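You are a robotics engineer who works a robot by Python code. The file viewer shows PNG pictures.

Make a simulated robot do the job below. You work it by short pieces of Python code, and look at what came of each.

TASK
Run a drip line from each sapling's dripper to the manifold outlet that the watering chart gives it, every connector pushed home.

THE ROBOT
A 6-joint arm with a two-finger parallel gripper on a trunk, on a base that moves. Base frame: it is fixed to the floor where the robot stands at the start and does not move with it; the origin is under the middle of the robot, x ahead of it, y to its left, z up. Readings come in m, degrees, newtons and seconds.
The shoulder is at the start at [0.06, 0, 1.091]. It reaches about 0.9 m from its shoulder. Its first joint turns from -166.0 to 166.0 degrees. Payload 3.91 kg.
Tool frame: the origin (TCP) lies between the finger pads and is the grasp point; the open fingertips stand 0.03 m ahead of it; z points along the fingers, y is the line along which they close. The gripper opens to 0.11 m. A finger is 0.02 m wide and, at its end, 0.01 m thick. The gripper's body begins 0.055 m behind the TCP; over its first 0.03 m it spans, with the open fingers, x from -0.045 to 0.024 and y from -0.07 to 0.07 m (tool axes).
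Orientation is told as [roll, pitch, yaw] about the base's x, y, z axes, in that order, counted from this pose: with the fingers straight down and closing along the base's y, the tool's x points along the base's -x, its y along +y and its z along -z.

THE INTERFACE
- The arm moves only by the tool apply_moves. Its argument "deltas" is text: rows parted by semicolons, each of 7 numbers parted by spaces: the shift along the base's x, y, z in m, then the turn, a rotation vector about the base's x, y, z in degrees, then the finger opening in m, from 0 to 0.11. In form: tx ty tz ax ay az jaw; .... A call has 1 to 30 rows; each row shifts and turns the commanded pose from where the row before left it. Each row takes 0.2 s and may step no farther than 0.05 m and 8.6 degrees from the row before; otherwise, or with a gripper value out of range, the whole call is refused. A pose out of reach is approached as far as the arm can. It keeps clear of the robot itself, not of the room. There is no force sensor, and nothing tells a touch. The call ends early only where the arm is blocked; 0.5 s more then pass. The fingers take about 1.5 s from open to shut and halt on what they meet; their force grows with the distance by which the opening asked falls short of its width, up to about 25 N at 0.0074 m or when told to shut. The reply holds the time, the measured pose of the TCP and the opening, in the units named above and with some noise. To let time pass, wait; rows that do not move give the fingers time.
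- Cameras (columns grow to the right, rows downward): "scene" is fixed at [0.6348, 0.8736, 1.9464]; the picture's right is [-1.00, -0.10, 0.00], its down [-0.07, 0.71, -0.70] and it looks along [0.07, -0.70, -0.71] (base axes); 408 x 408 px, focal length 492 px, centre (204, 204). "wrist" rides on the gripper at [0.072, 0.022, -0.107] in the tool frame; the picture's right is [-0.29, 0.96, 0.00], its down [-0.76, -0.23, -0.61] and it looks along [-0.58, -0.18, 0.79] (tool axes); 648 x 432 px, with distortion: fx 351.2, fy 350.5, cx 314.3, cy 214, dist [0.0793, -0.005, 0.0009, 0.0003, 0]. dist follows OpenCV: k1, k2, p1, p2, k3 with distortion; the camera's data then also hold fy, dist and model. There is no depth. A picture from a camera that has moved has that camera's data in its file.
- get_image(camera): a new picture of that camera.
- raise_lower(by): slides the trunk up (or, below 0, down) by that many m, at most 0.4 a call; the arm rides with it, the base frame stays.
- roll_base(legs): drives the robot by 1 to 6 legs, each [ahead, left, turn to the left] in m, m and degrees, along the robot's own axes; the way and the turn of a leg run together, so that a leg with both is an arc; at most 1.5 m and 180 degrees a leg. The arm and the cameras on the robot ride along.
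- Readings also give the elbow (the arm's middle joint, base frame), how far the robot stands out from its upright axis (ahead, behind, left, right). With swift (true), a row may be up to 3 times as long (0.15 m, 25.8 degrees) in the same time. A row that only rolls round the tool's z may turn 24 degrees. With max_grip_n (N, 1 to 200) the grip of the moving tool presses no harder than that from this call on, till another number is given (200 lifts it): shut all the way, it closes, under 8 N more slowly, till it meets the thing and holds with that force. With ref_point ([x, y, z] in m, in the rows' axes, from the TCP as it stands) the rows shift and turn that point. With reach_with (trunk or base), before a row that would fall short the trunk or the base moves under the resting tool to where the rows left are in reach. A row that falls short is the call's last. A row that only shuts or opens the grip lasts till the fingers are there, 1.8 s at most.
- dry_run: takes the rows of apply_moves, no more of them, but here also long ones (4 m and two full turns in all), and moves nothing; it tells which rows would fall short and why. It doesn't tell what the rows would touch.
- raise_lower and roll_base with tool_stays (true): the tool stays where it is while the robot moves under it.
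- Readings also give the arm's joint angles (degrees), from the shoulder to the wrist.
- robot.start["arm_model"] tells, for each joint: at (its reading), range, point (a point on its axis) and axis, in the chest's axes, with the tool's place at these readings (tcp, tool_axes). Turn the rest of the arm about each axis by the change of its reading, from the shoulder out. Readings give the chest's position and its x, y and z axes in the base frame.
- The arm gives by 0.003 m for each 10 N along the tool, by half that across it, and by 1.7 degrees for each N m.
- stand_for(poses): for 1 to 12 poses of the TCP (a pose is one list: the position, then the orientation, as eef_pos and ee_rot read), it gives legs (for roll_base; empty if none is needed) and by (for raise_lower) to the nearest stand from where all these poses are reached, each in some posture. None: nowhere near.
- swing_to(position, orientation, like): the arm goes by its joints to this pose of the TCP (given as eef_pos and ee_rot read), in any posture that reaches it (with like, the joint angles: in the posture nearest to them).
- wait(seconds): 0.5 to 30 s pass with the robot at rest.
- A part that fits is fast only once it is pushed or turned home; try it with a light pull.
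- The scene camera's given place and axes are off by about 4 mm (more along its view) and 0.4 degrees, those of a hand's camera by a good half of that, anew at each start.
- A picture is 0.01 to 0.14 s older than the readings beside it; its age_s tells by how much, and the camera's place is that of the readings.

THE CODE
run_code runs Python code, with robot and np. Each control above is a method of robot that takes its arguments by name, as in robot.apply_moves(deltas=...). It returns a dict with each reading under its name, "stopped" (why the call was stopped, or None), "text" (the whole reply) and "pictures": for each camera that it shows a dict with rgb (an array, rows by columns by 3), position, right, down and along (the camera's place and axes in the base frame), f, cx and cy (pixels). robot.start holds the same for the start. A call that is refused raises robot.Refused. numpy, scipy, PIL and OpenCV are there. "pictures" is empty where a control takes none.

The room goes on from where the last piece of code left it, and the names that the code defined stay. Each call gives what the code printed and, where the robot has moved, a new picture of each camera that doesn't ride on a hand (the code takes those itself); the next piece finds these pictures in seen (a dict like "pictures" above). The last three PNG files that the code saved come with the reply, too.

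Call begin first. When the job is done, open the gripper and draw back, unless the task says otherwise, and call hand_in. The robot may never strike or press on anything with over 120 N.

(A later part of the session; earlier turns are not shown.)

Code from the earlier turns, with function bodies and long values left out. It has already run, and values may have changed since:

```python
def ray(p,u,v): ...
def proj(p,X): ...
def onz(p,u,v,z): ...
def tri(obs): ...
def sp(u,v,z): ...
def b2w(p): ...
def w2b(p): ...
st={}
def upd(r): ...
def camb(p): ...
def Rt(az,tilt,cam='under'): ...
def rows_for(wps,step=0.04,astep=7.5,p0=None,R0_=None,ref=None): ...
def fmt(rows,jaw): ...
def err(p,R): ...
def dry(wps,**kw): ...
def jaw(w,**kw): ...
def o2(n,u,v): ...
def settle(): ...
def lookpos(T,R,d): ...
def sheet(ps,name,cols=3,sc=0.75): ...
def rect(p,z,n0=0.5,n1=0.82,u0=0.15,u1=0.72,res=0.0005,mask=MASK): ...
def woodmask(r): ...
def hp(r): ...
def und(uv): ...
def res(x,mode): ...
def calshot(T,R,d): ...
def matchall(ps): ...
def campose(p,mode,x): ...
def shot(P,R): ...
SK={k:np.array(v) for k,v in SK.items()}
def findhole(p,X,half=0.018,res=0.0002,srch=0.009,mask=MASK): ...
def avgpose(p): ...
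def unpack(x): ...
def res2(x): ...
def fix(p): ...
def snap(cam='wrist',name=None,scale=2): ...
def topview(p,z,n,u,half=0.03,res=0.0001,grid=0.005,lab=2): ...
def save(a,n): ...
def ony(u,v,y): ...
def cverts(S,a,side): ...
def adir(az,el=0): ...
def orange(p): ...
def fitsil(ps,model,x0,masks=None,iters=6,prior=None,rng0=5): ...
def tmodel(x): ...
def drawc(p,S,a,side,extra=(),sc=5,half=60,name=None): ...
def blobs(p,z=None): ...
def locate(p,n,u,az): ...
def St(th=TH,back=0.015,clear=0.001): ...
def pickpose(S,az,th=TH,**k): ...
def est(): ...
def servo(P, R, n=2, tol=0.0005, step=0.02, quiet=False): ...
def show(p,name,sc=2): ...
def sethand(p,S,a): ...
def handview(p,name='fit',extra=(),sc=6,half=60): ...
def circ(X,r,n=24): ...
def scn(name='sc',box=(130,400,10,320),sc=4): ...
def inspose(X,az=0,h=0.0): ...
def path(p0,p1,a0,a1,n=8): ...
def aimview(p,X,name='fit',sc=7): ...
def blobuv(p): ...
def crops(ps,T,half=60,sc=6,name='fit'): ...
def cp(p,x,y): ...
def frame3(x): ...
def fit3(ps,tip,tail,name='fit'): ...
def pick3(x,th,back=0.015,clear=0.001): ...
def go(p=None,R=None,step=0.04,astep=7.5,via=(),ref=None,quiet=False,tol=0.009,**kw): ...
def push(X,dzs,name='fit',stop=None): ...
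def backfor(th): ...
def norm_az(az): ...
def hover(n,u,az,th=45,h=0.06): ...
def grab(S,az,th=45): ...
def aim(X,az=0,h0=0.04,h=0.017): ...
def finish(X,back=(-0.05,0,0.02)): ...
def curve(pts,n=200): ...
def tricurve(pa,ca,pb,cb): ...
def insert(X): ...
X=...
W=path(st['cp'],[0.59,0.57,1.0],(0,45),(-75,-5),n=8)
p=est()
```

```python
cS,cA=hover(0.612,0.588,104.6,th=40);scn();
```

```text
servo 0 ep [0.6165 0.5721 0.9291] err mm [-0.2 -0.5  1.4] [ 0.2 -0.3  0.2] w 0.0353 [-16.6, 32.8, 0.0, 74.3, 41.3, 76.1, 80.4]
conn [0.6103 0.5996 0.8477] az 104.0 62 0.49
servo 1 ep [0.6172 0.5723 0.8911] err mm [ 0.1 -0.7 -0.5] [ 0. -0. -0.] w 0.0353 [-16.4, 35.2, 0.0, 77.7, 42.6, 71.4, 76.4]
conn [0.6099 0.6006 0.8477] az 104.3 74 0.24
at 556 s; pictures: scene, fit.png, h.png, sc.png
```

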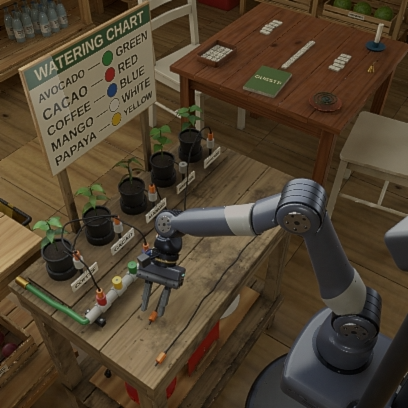

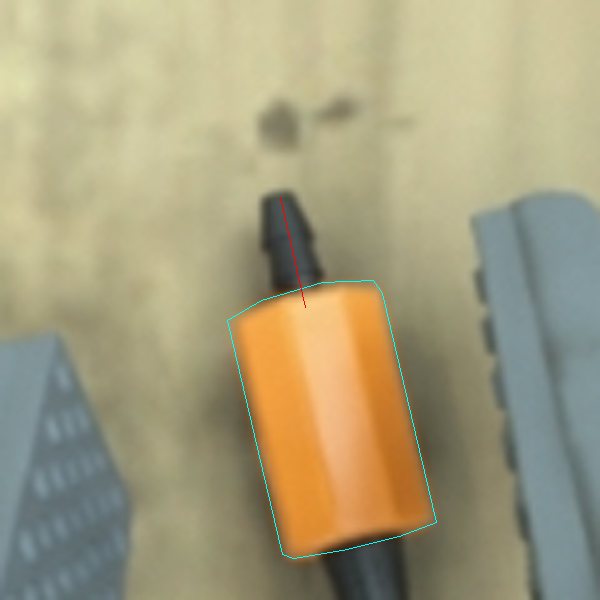

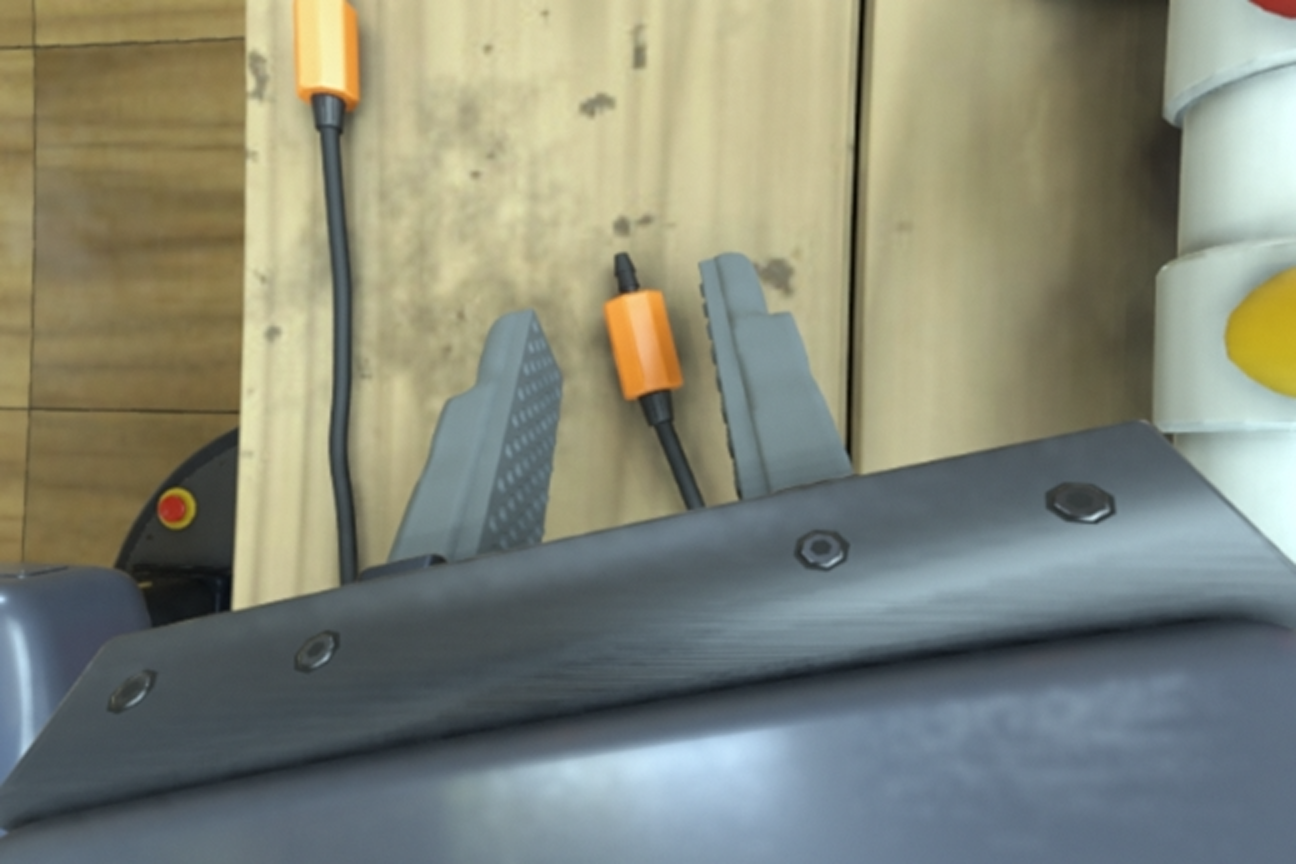

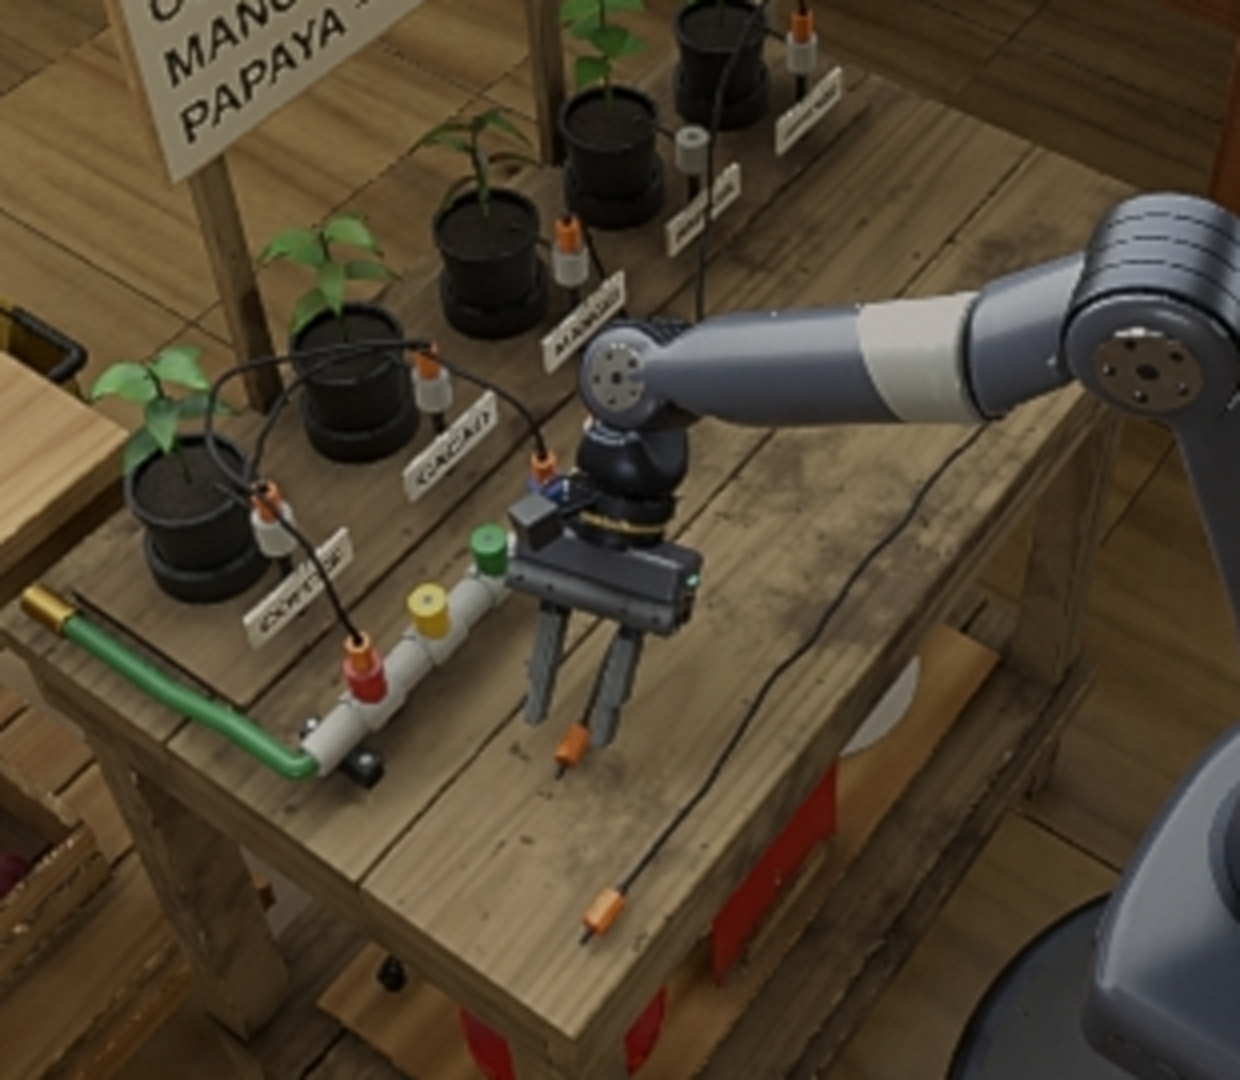

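```python
if grab(cS,cA,40):
    go([0.60,0.53,0.96],step=0.015)
    W=path(st['cp'],[0.63,0.52,0.98],(norm_az(cA),-40),(0,50),n=6)
    print(dry(W))
    go(*W[-1],via=W[:-1],step=0.02,astep=5)
    p=est();handview(p,'f2',sc=5,half=50);scn()
```

```text
servo 1 ep [0.6167 0.5724 0.87  ] err mm [0.3 0.2 0.6] [-0.1  0.2 -0.3] w 0.0353 [-16.6, 36.9, 0.0, 79.0, 43.5, 69.2, 73.7]
conn [0.6098 0.5995 0.8477] az 104.3 86 0.46
hand [0.007  0.0001 0.035 ] th 40.0
want [0.0074 0.     0.0362]
jaw 0.0138 None
at [0.5981 0.5277 0.9632] cmd-meas [ 1.9  2.3 -3.2] [ 0.5 -0.3  0.9] w 0.0138 q [-11.8, 26.5, 0.0, 77.5, 40.6, 81.1, 78.5]
every row is in reach
at [0.6279 0.5171 0.9827] cmd-meas [ 2.1  2.9 -2.7] [-1.   0.4  0.7] w 0.0138 q [-36.3, 11.9, 0.0, 97.6, -49.0, 36.8, 68.7]
at 569 s; pictures: scene, fit.png, f2.png, sc.png
```

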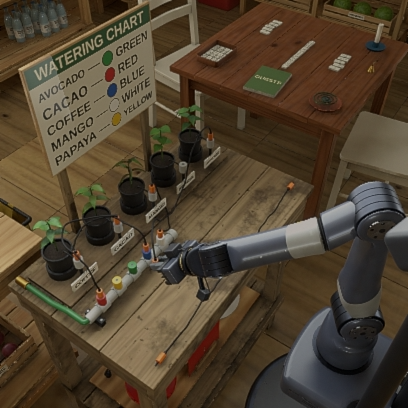

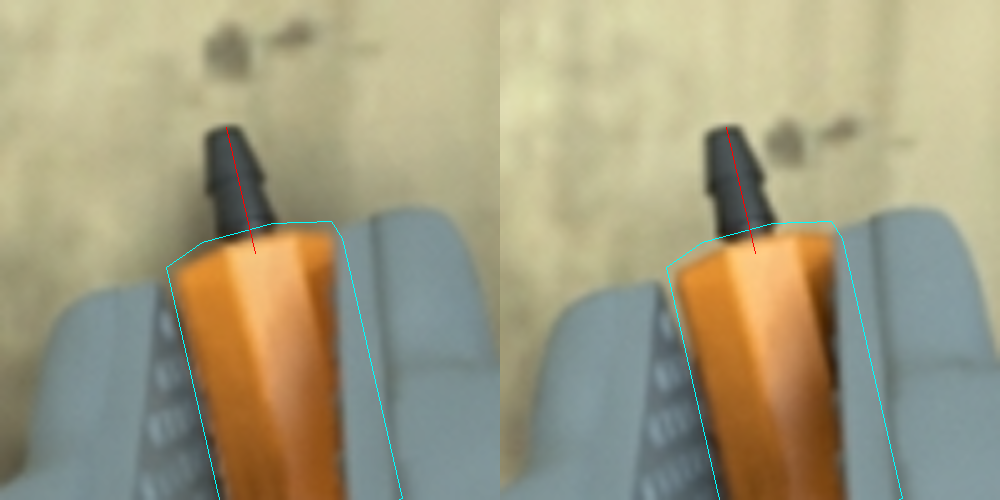

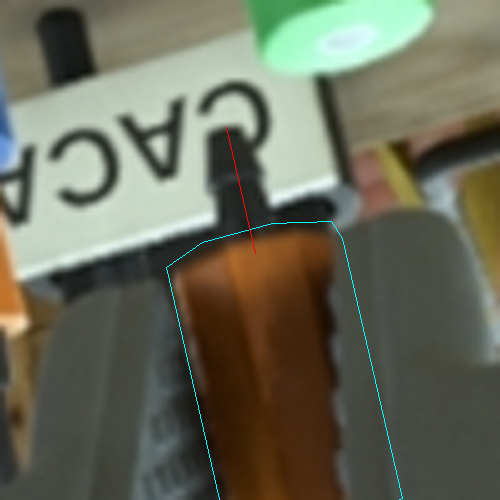

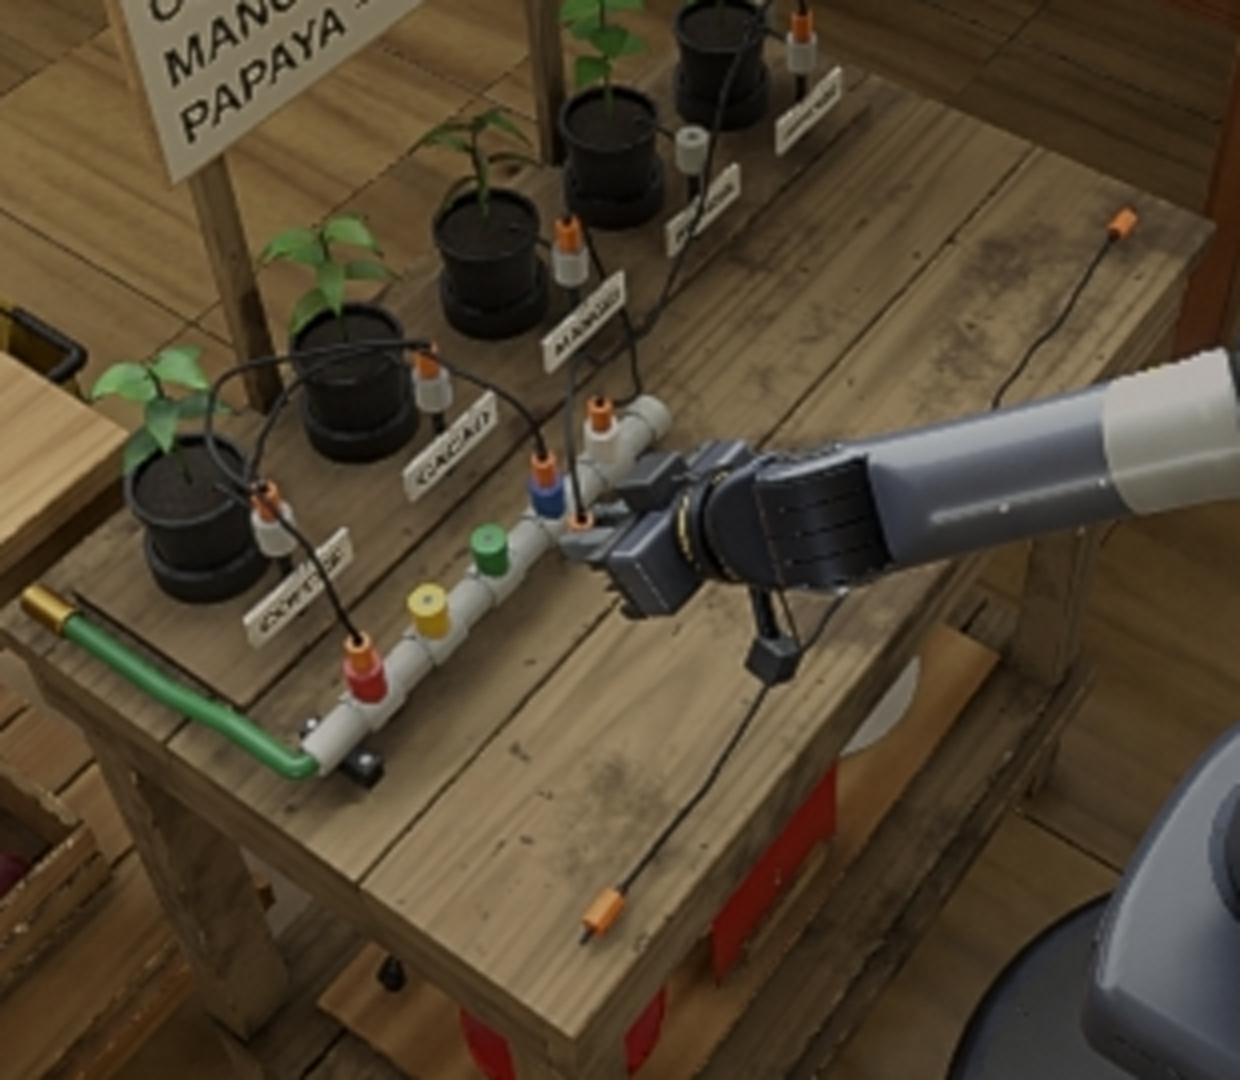

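```python
X=SK['grn'];p=aim(X,0,h0=0.035)
```

```text
at [0.706  0.5215 0.9764] cmd-meas [ 1.5  2.2 -3.1] [-1.   0.2  0.7] w 0.0138 q [-30.4, 22.2, 0.0, 85.8, -43.9, 33.8, 60.3]
servo 2 ep [0.7075 0.5219 0.9539] err mm [-0.1  1.8  1.4] [-0.1 -0.1 -0.1] w 0.0138 [-30.4, 23.9, 0.0, 87.3, -46.8, 31.5, 62.7]
shoulder [ 0.  -1.7 15.6] [-0.0012  0.0014 -1.    ]
at 574 s; pictures: scene, fit.png, h.png, sc.png
```

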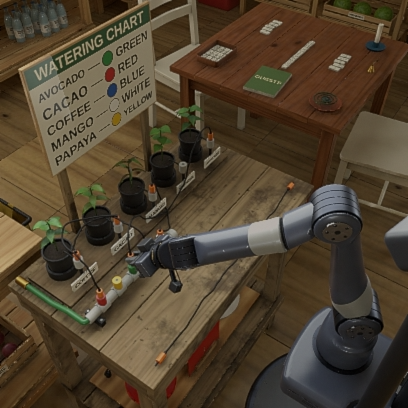

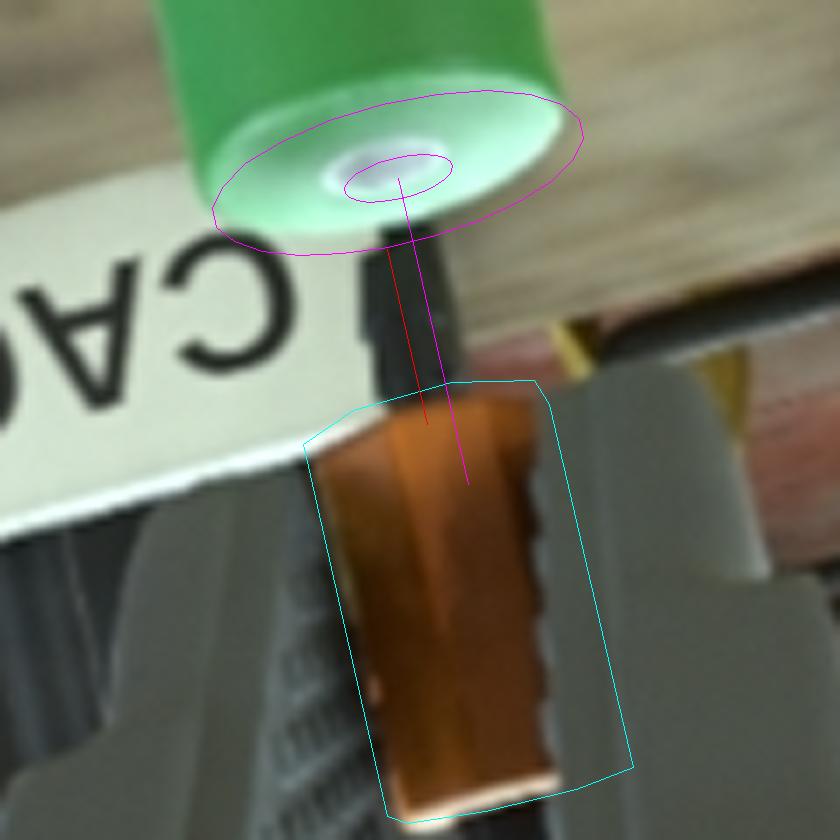

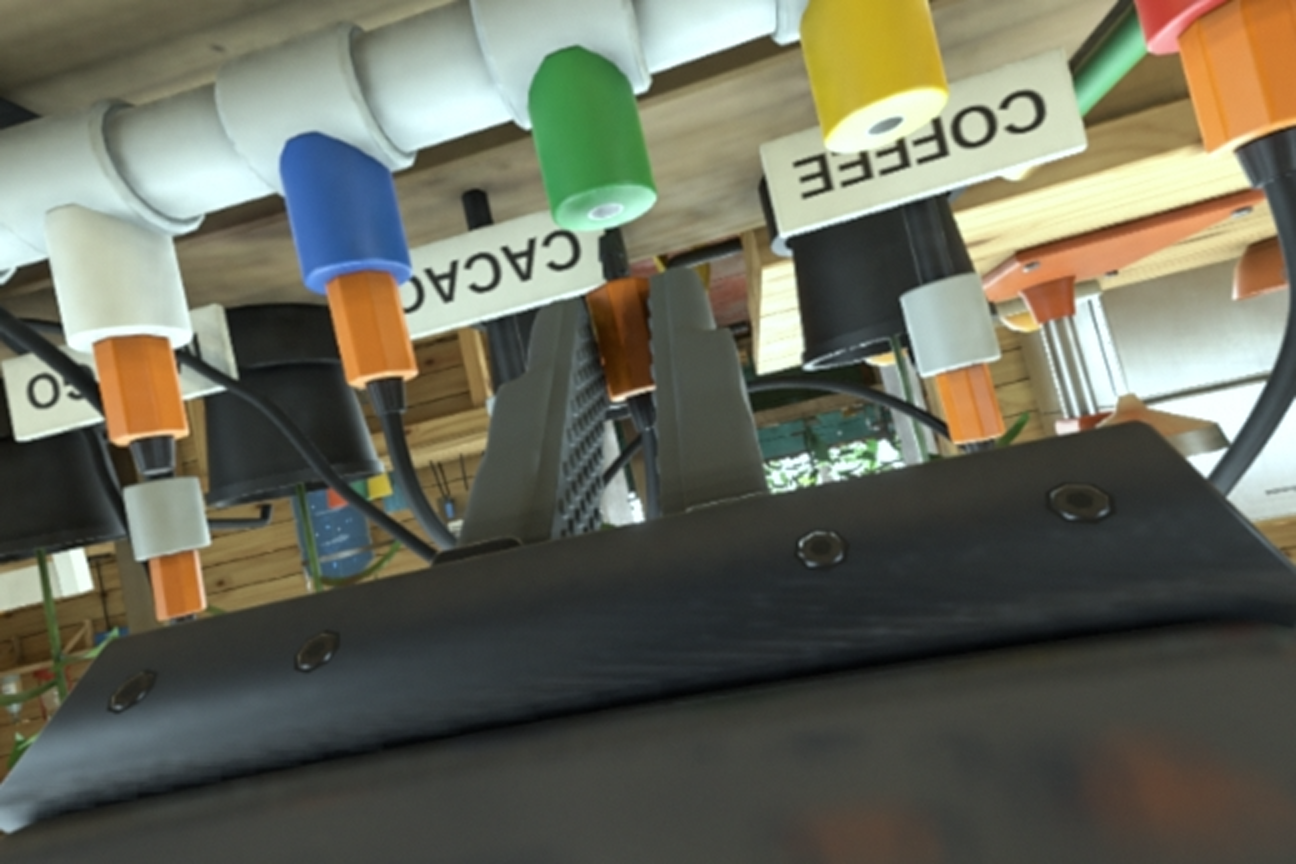

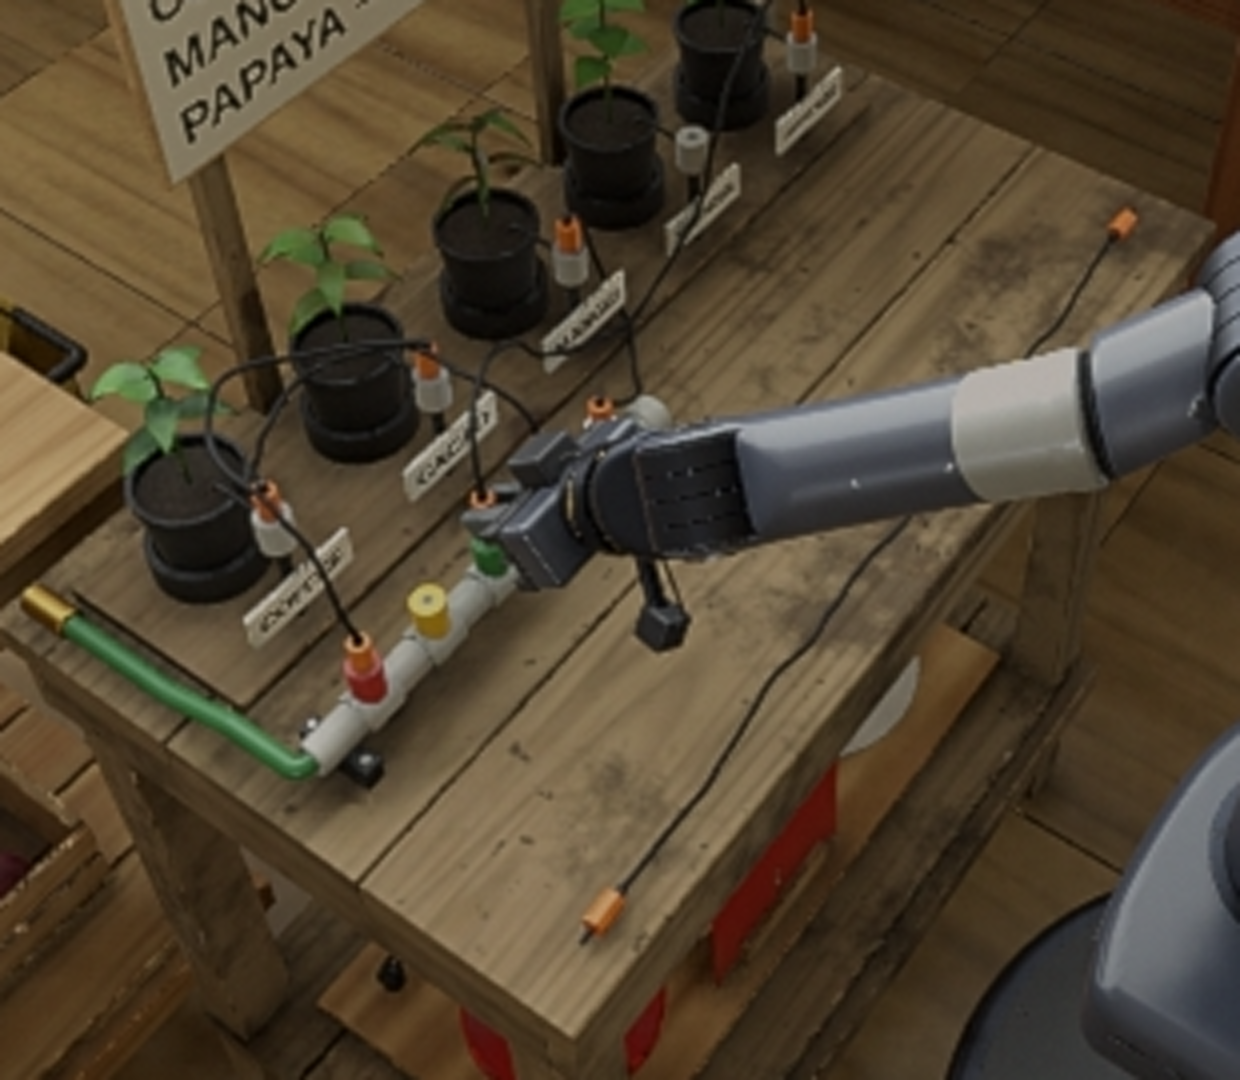

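```python
go(st['cp']+[0,0.0011,-0.0005],quiet=True)
p=insert(X)
```

```text
cmd h 9.1 shoulder [0.1 0.1 9.9] axis [-0.001  0.002 -1.   ] w 0.0138
cmd h 6.2 shoulder [-0.3  0.9  8.2] axis [ 0.002  0.003 -1.   ] w 0.0138
cmd h 3.1 shoulder [-0.2  0.5  5.1] axis [ 0.     0.004 -1.   ] w 0.0138
cmd h -0.7 shoulder [-0.3  0.5  4.2] axis [ 0.008  0.004 -1.   ] w 0.0138
cmd h -3.7 shoulder [0.5 0.6 0.4] axis [ 0.006  0.003 -1.   ] w 0.0138
cmd h -5.7 shoulder [-0.3  0.6 -1.3] axis [ 0.006  0.003 -1.   ] w 0.0138
cmd h -7.1 shoulder [-0.5  0.4 -0.8] axis [ 0.011  0.005 -1.   ] w 0.0138
cmd h -8.6 shoulder [-0.4  0.2 -0.9] axis [ 0.014  0.006 -1.   ] w 0.0138
cmd h -10.0 shoulder [-0.4  0.2 -0.9] axis [ 0.014  0.006 -1.   ] w 0.0138
at 585 s; pictures: scene, f0.png, fit.png
```

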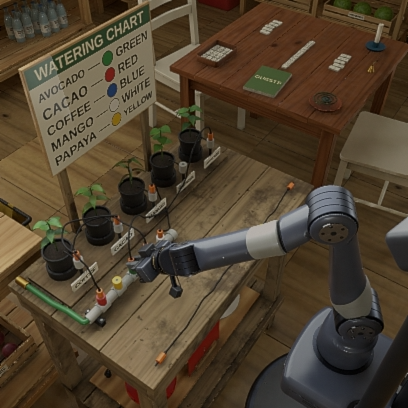

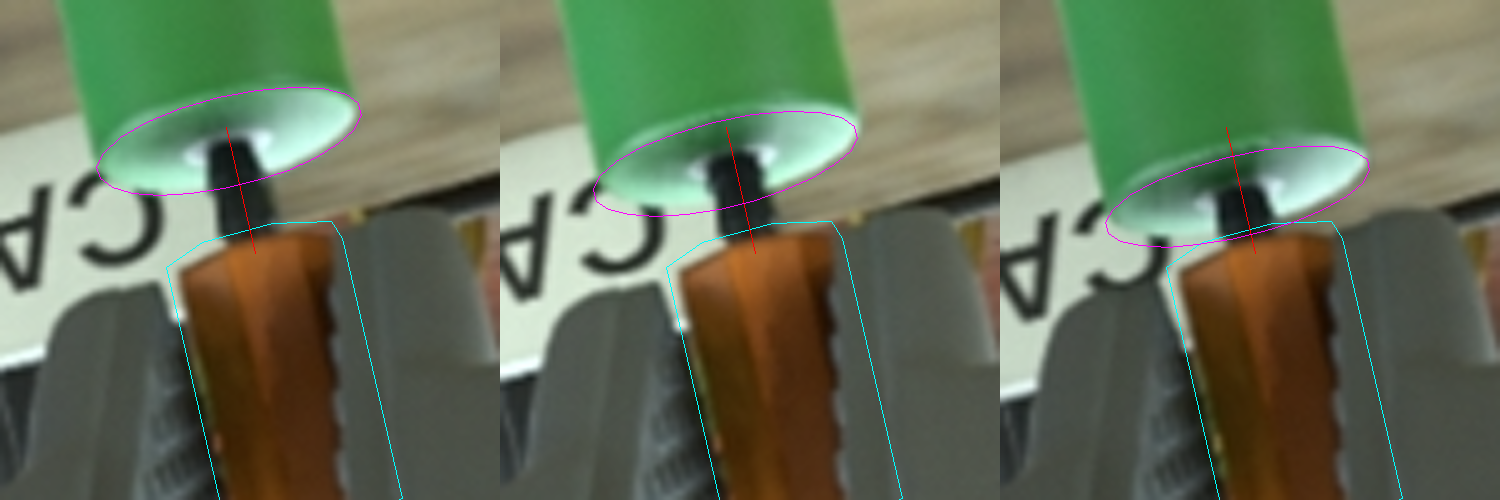

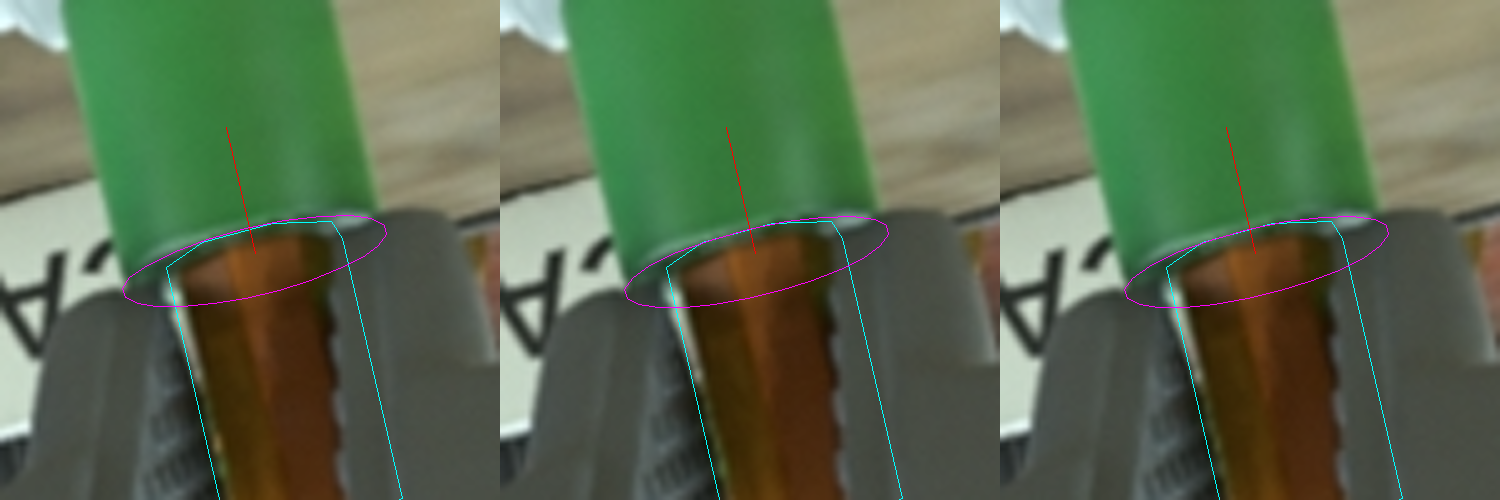

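```python
st['off']=(st['off'][0]-[0,0,0.0012],st['off'][1])
p=finish(X);show(p,'v1')
go([0.58,0.54,1.01],step=0.03)
W=path(st['cp'],[0.54,0.63,0.99],(0,50),(-90,-45),n=6);print(dry(W));go(*W[-1],via=W[:-1])
cS,cA=hover(0.53,0.67,90);scn();
```

```text
cmd h 0.9 shoulder [-0.3  0.8 -1.5] axis [-0.006  0.003 -1.   ] w 0.0138
cmd h -2.0 shoulder [-0.3  0.6 -0.9] axis [ 0.001  0.001 -1.   ] w 0.0138
jaw 0.035 None
at [0.5806 0.5384 1.0125] cmd-meas [-0.6  1.6 -2.5] [-0.7  0.4  0.6] w 0.035 q [-44.0, 6.5, 0.0, 97.9, -47.5, 45.7, 68.8]
every row is in reach
at [0.5381 0.6287 0.9943] cmd-meas [ 1.9  1.3 -4.3] [ 0.6 -0.8  1. ] w 0.035 q [-26.7, 16.5, 0.0, 87.3, 45.4, 61.5, 100.5]
servo 0 ep [0.5293 0.6529 0.9292] err mm [ 0.7 -1.2  0.2] [ 0.  -0.1  0.4] w 0.035 [-30.4, 21.1, 0.0, 93.5, 51.0, 51.5, 92.4]
conn [0.5258 0.6785 0.8477] az 91.6 63 0.46
servo 1 ep [0.5269 0.6481 0.8897] err mm [-0.2  0.1 -0.3] [-0.1  0.4  0.1] w 0.035 [-29.6, 24.7, 0.0, 96.8, 55.6, 49.1, 83.1]
conn [0.525  0.6786 0.8477] az 91.4 74 0.25
at 601 s; pictures: scene, fit.png, h.png, sc.png
```

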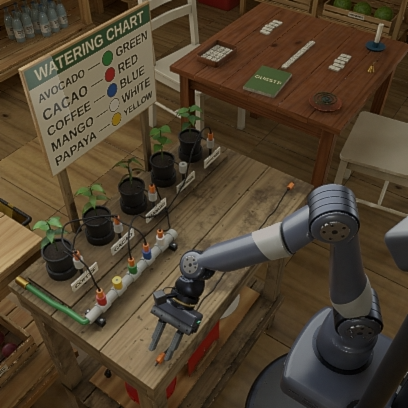

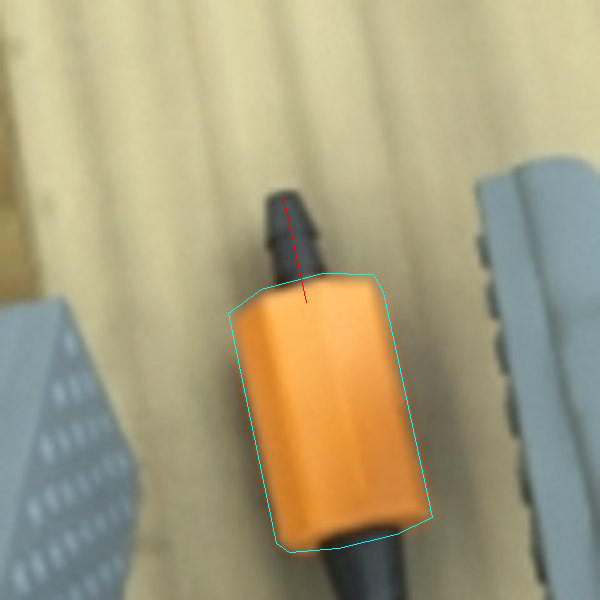

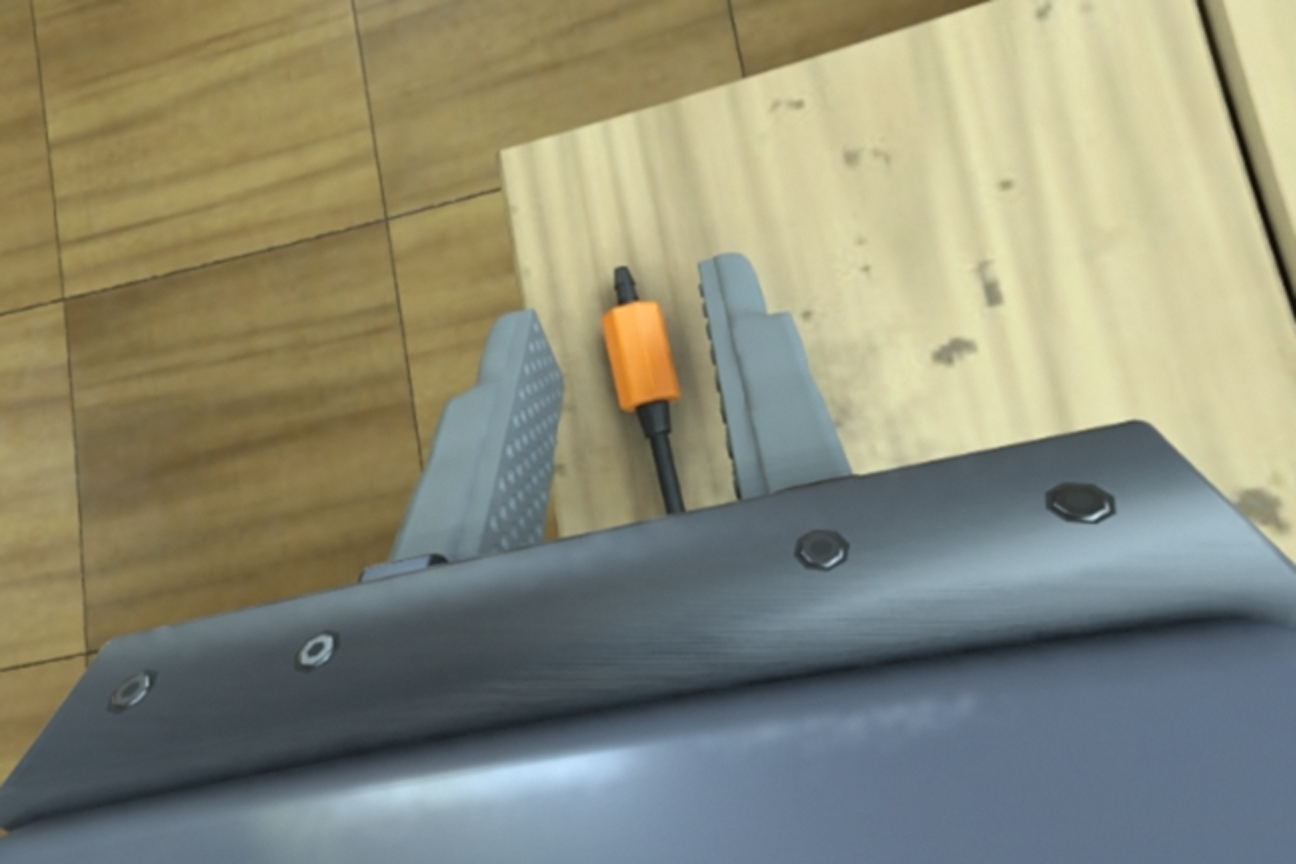

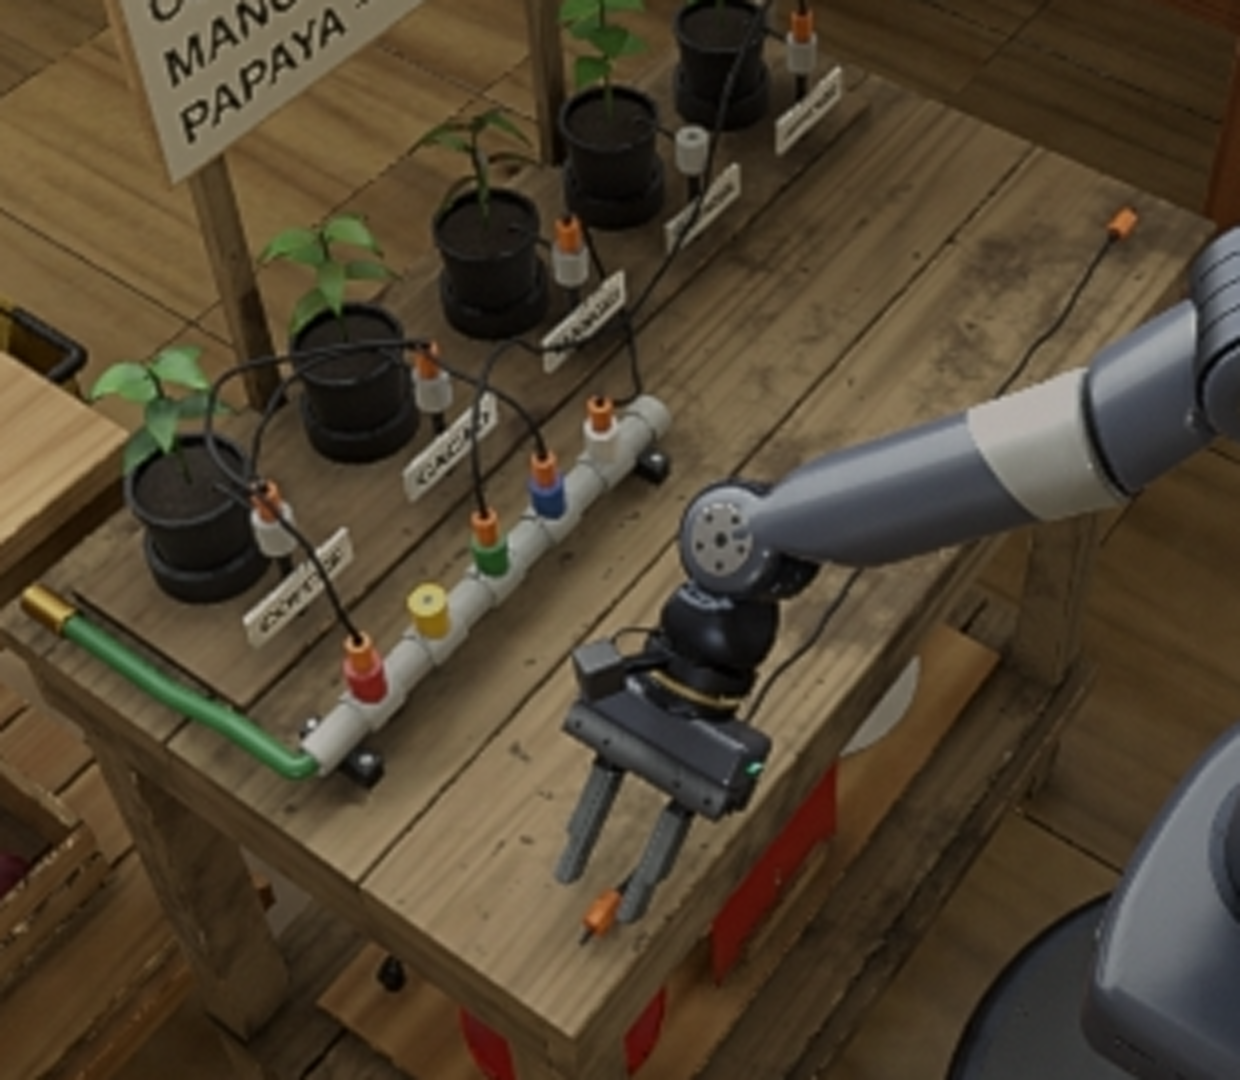

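```python
if grab(cS,cA,45):
    go([0.59,0.64,0.95],step=0.015)
    W=path(st['cp'],[0.64,0.60,0.98],(norm_az(cA),-45),(0,45),n=6)
    print(dry(W))
    go(*W[-1],via=W[:-1],step=0.02,astep=5)
    p=est();handview(p,'f2',sc=5,half=50);scn()
```

```text
servo 1 ep [0.5253 0.6484 0.8691] err mm [ 0.4 -0.   0.3] [ 0.2 -0.  -0. ] w 0.035 [-29.8, 26.5, 0.0, 98.1, 57.4, 47.5, 80.4]
conn [0.5258 0.6783 0.8477] az 91.6 80 0.5
hand [0.0061 0.0012 0.0363] th 44.8
want [0.006  0.     0.0368]
jaw 0.0145 None
at [0.588  0.6366 0.953 ] cmd-meas [ 2.   3.4 -3. ] [ 0.2 -0.5  1.1] w 0.0145 q [-24.7, 26.2, 0.0, 81.7, 47.7, 60.8, 93.2]
every row is in reach
at [0.6389 0.5977 0.9836] cmd-meas [ 1.1  2.3 -3.6] [-0.8  0.   0.6] w 0.0145 q [-43.2, 21.3, 0.0, 83.2, -41.0, 47.2, 65.0]
at 615 s; pictures: scene, fit.png, f2.png, sc.png
```

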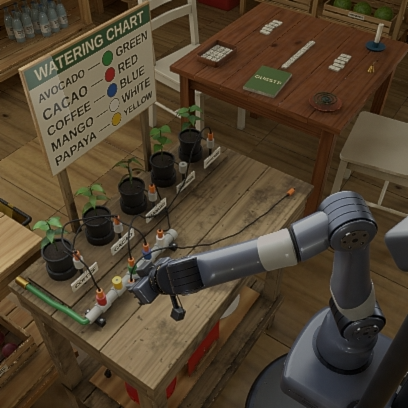

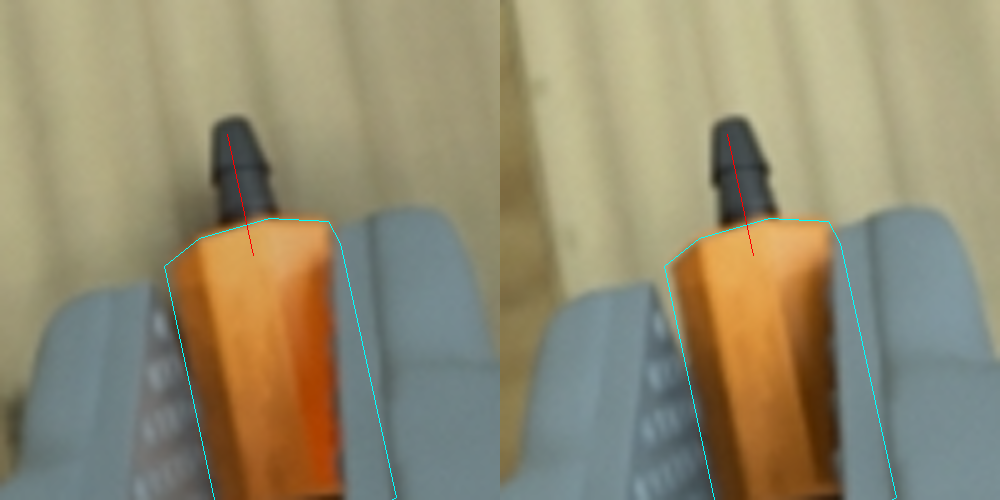

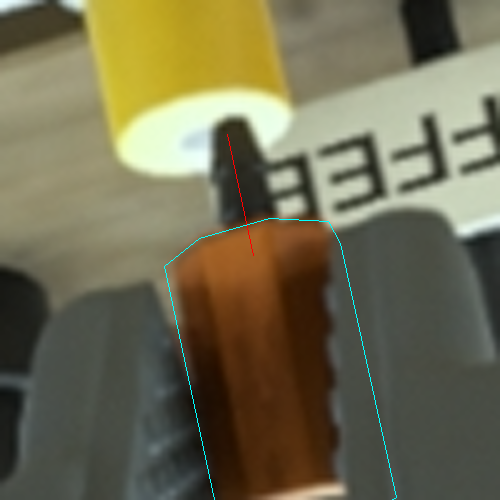

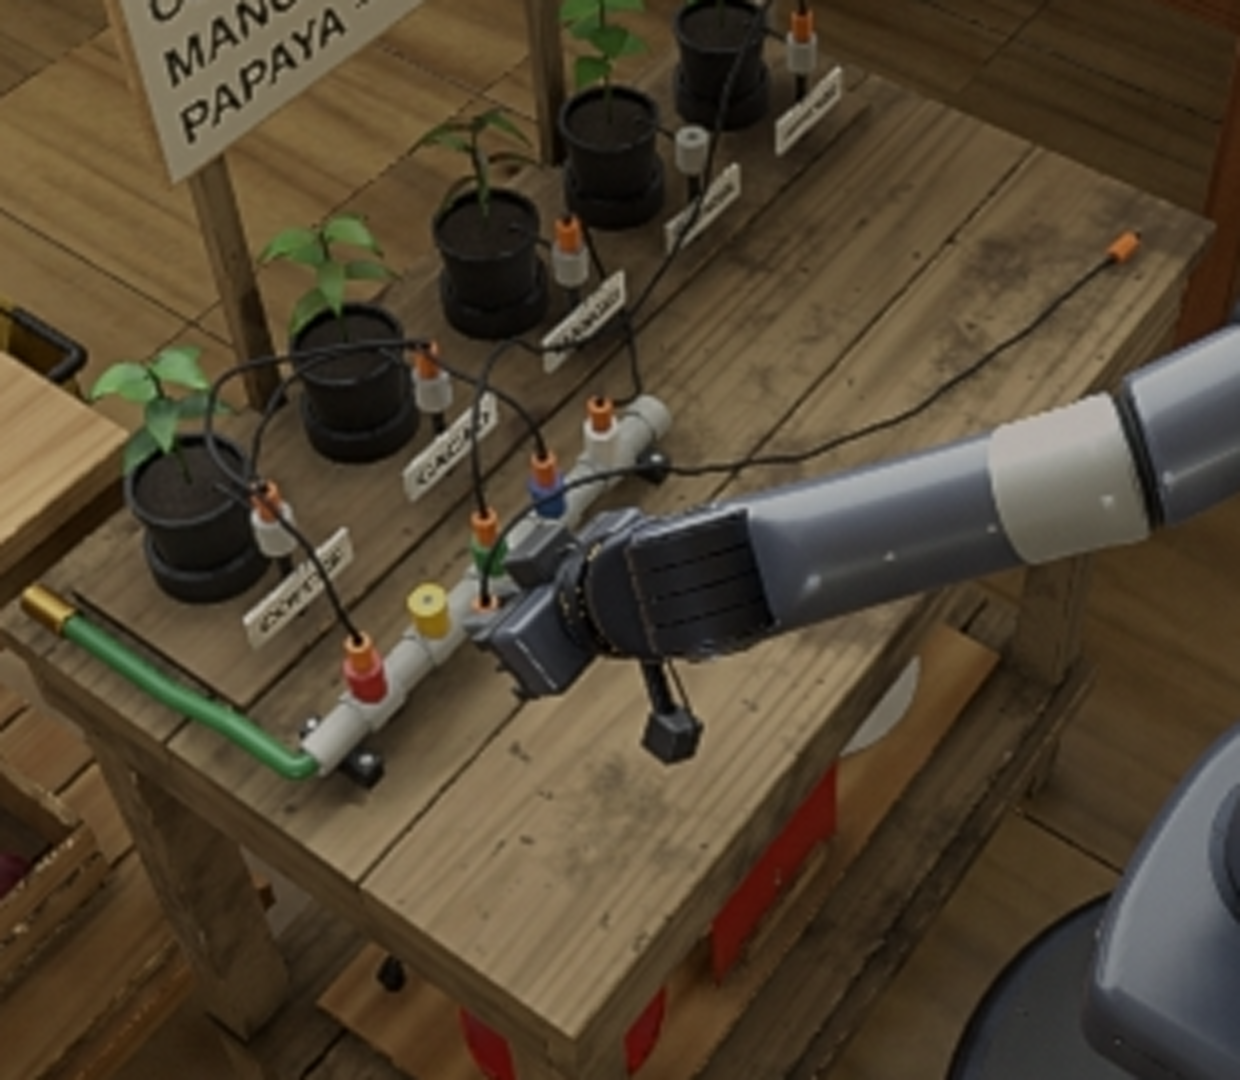

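```python
st['hS']=st['hS']+st['ha']*0.001+np.array([0,0.0004,0])
X=SK['yel'];p=aim(X,0,h0=0.035)
```

```text
at [0.7087 0.5798 0.9791] cmd-meas [-0.   3.4 -2.8] [-1.1  0.   0.8] w 0.0145 q [-35.9, 27.7, 0.0, 75.1, -36.4, 43.8, 56.1]
servo 2 ep [0.7086 0.5832 0.9582] err mm [ 0.1 -0.   0. ] [-0.1 -0.3 -0.3] w 0.0145 [-36.1, 29.2, 0.0, 76.6, -38.1, 41.7, 57.3]
shoulder [-0.3  0.2 16.8] [-0.0052  0.0017 -1.    ]
at 621 s; pictures: scene, fit.png, h.png, sc.png
```

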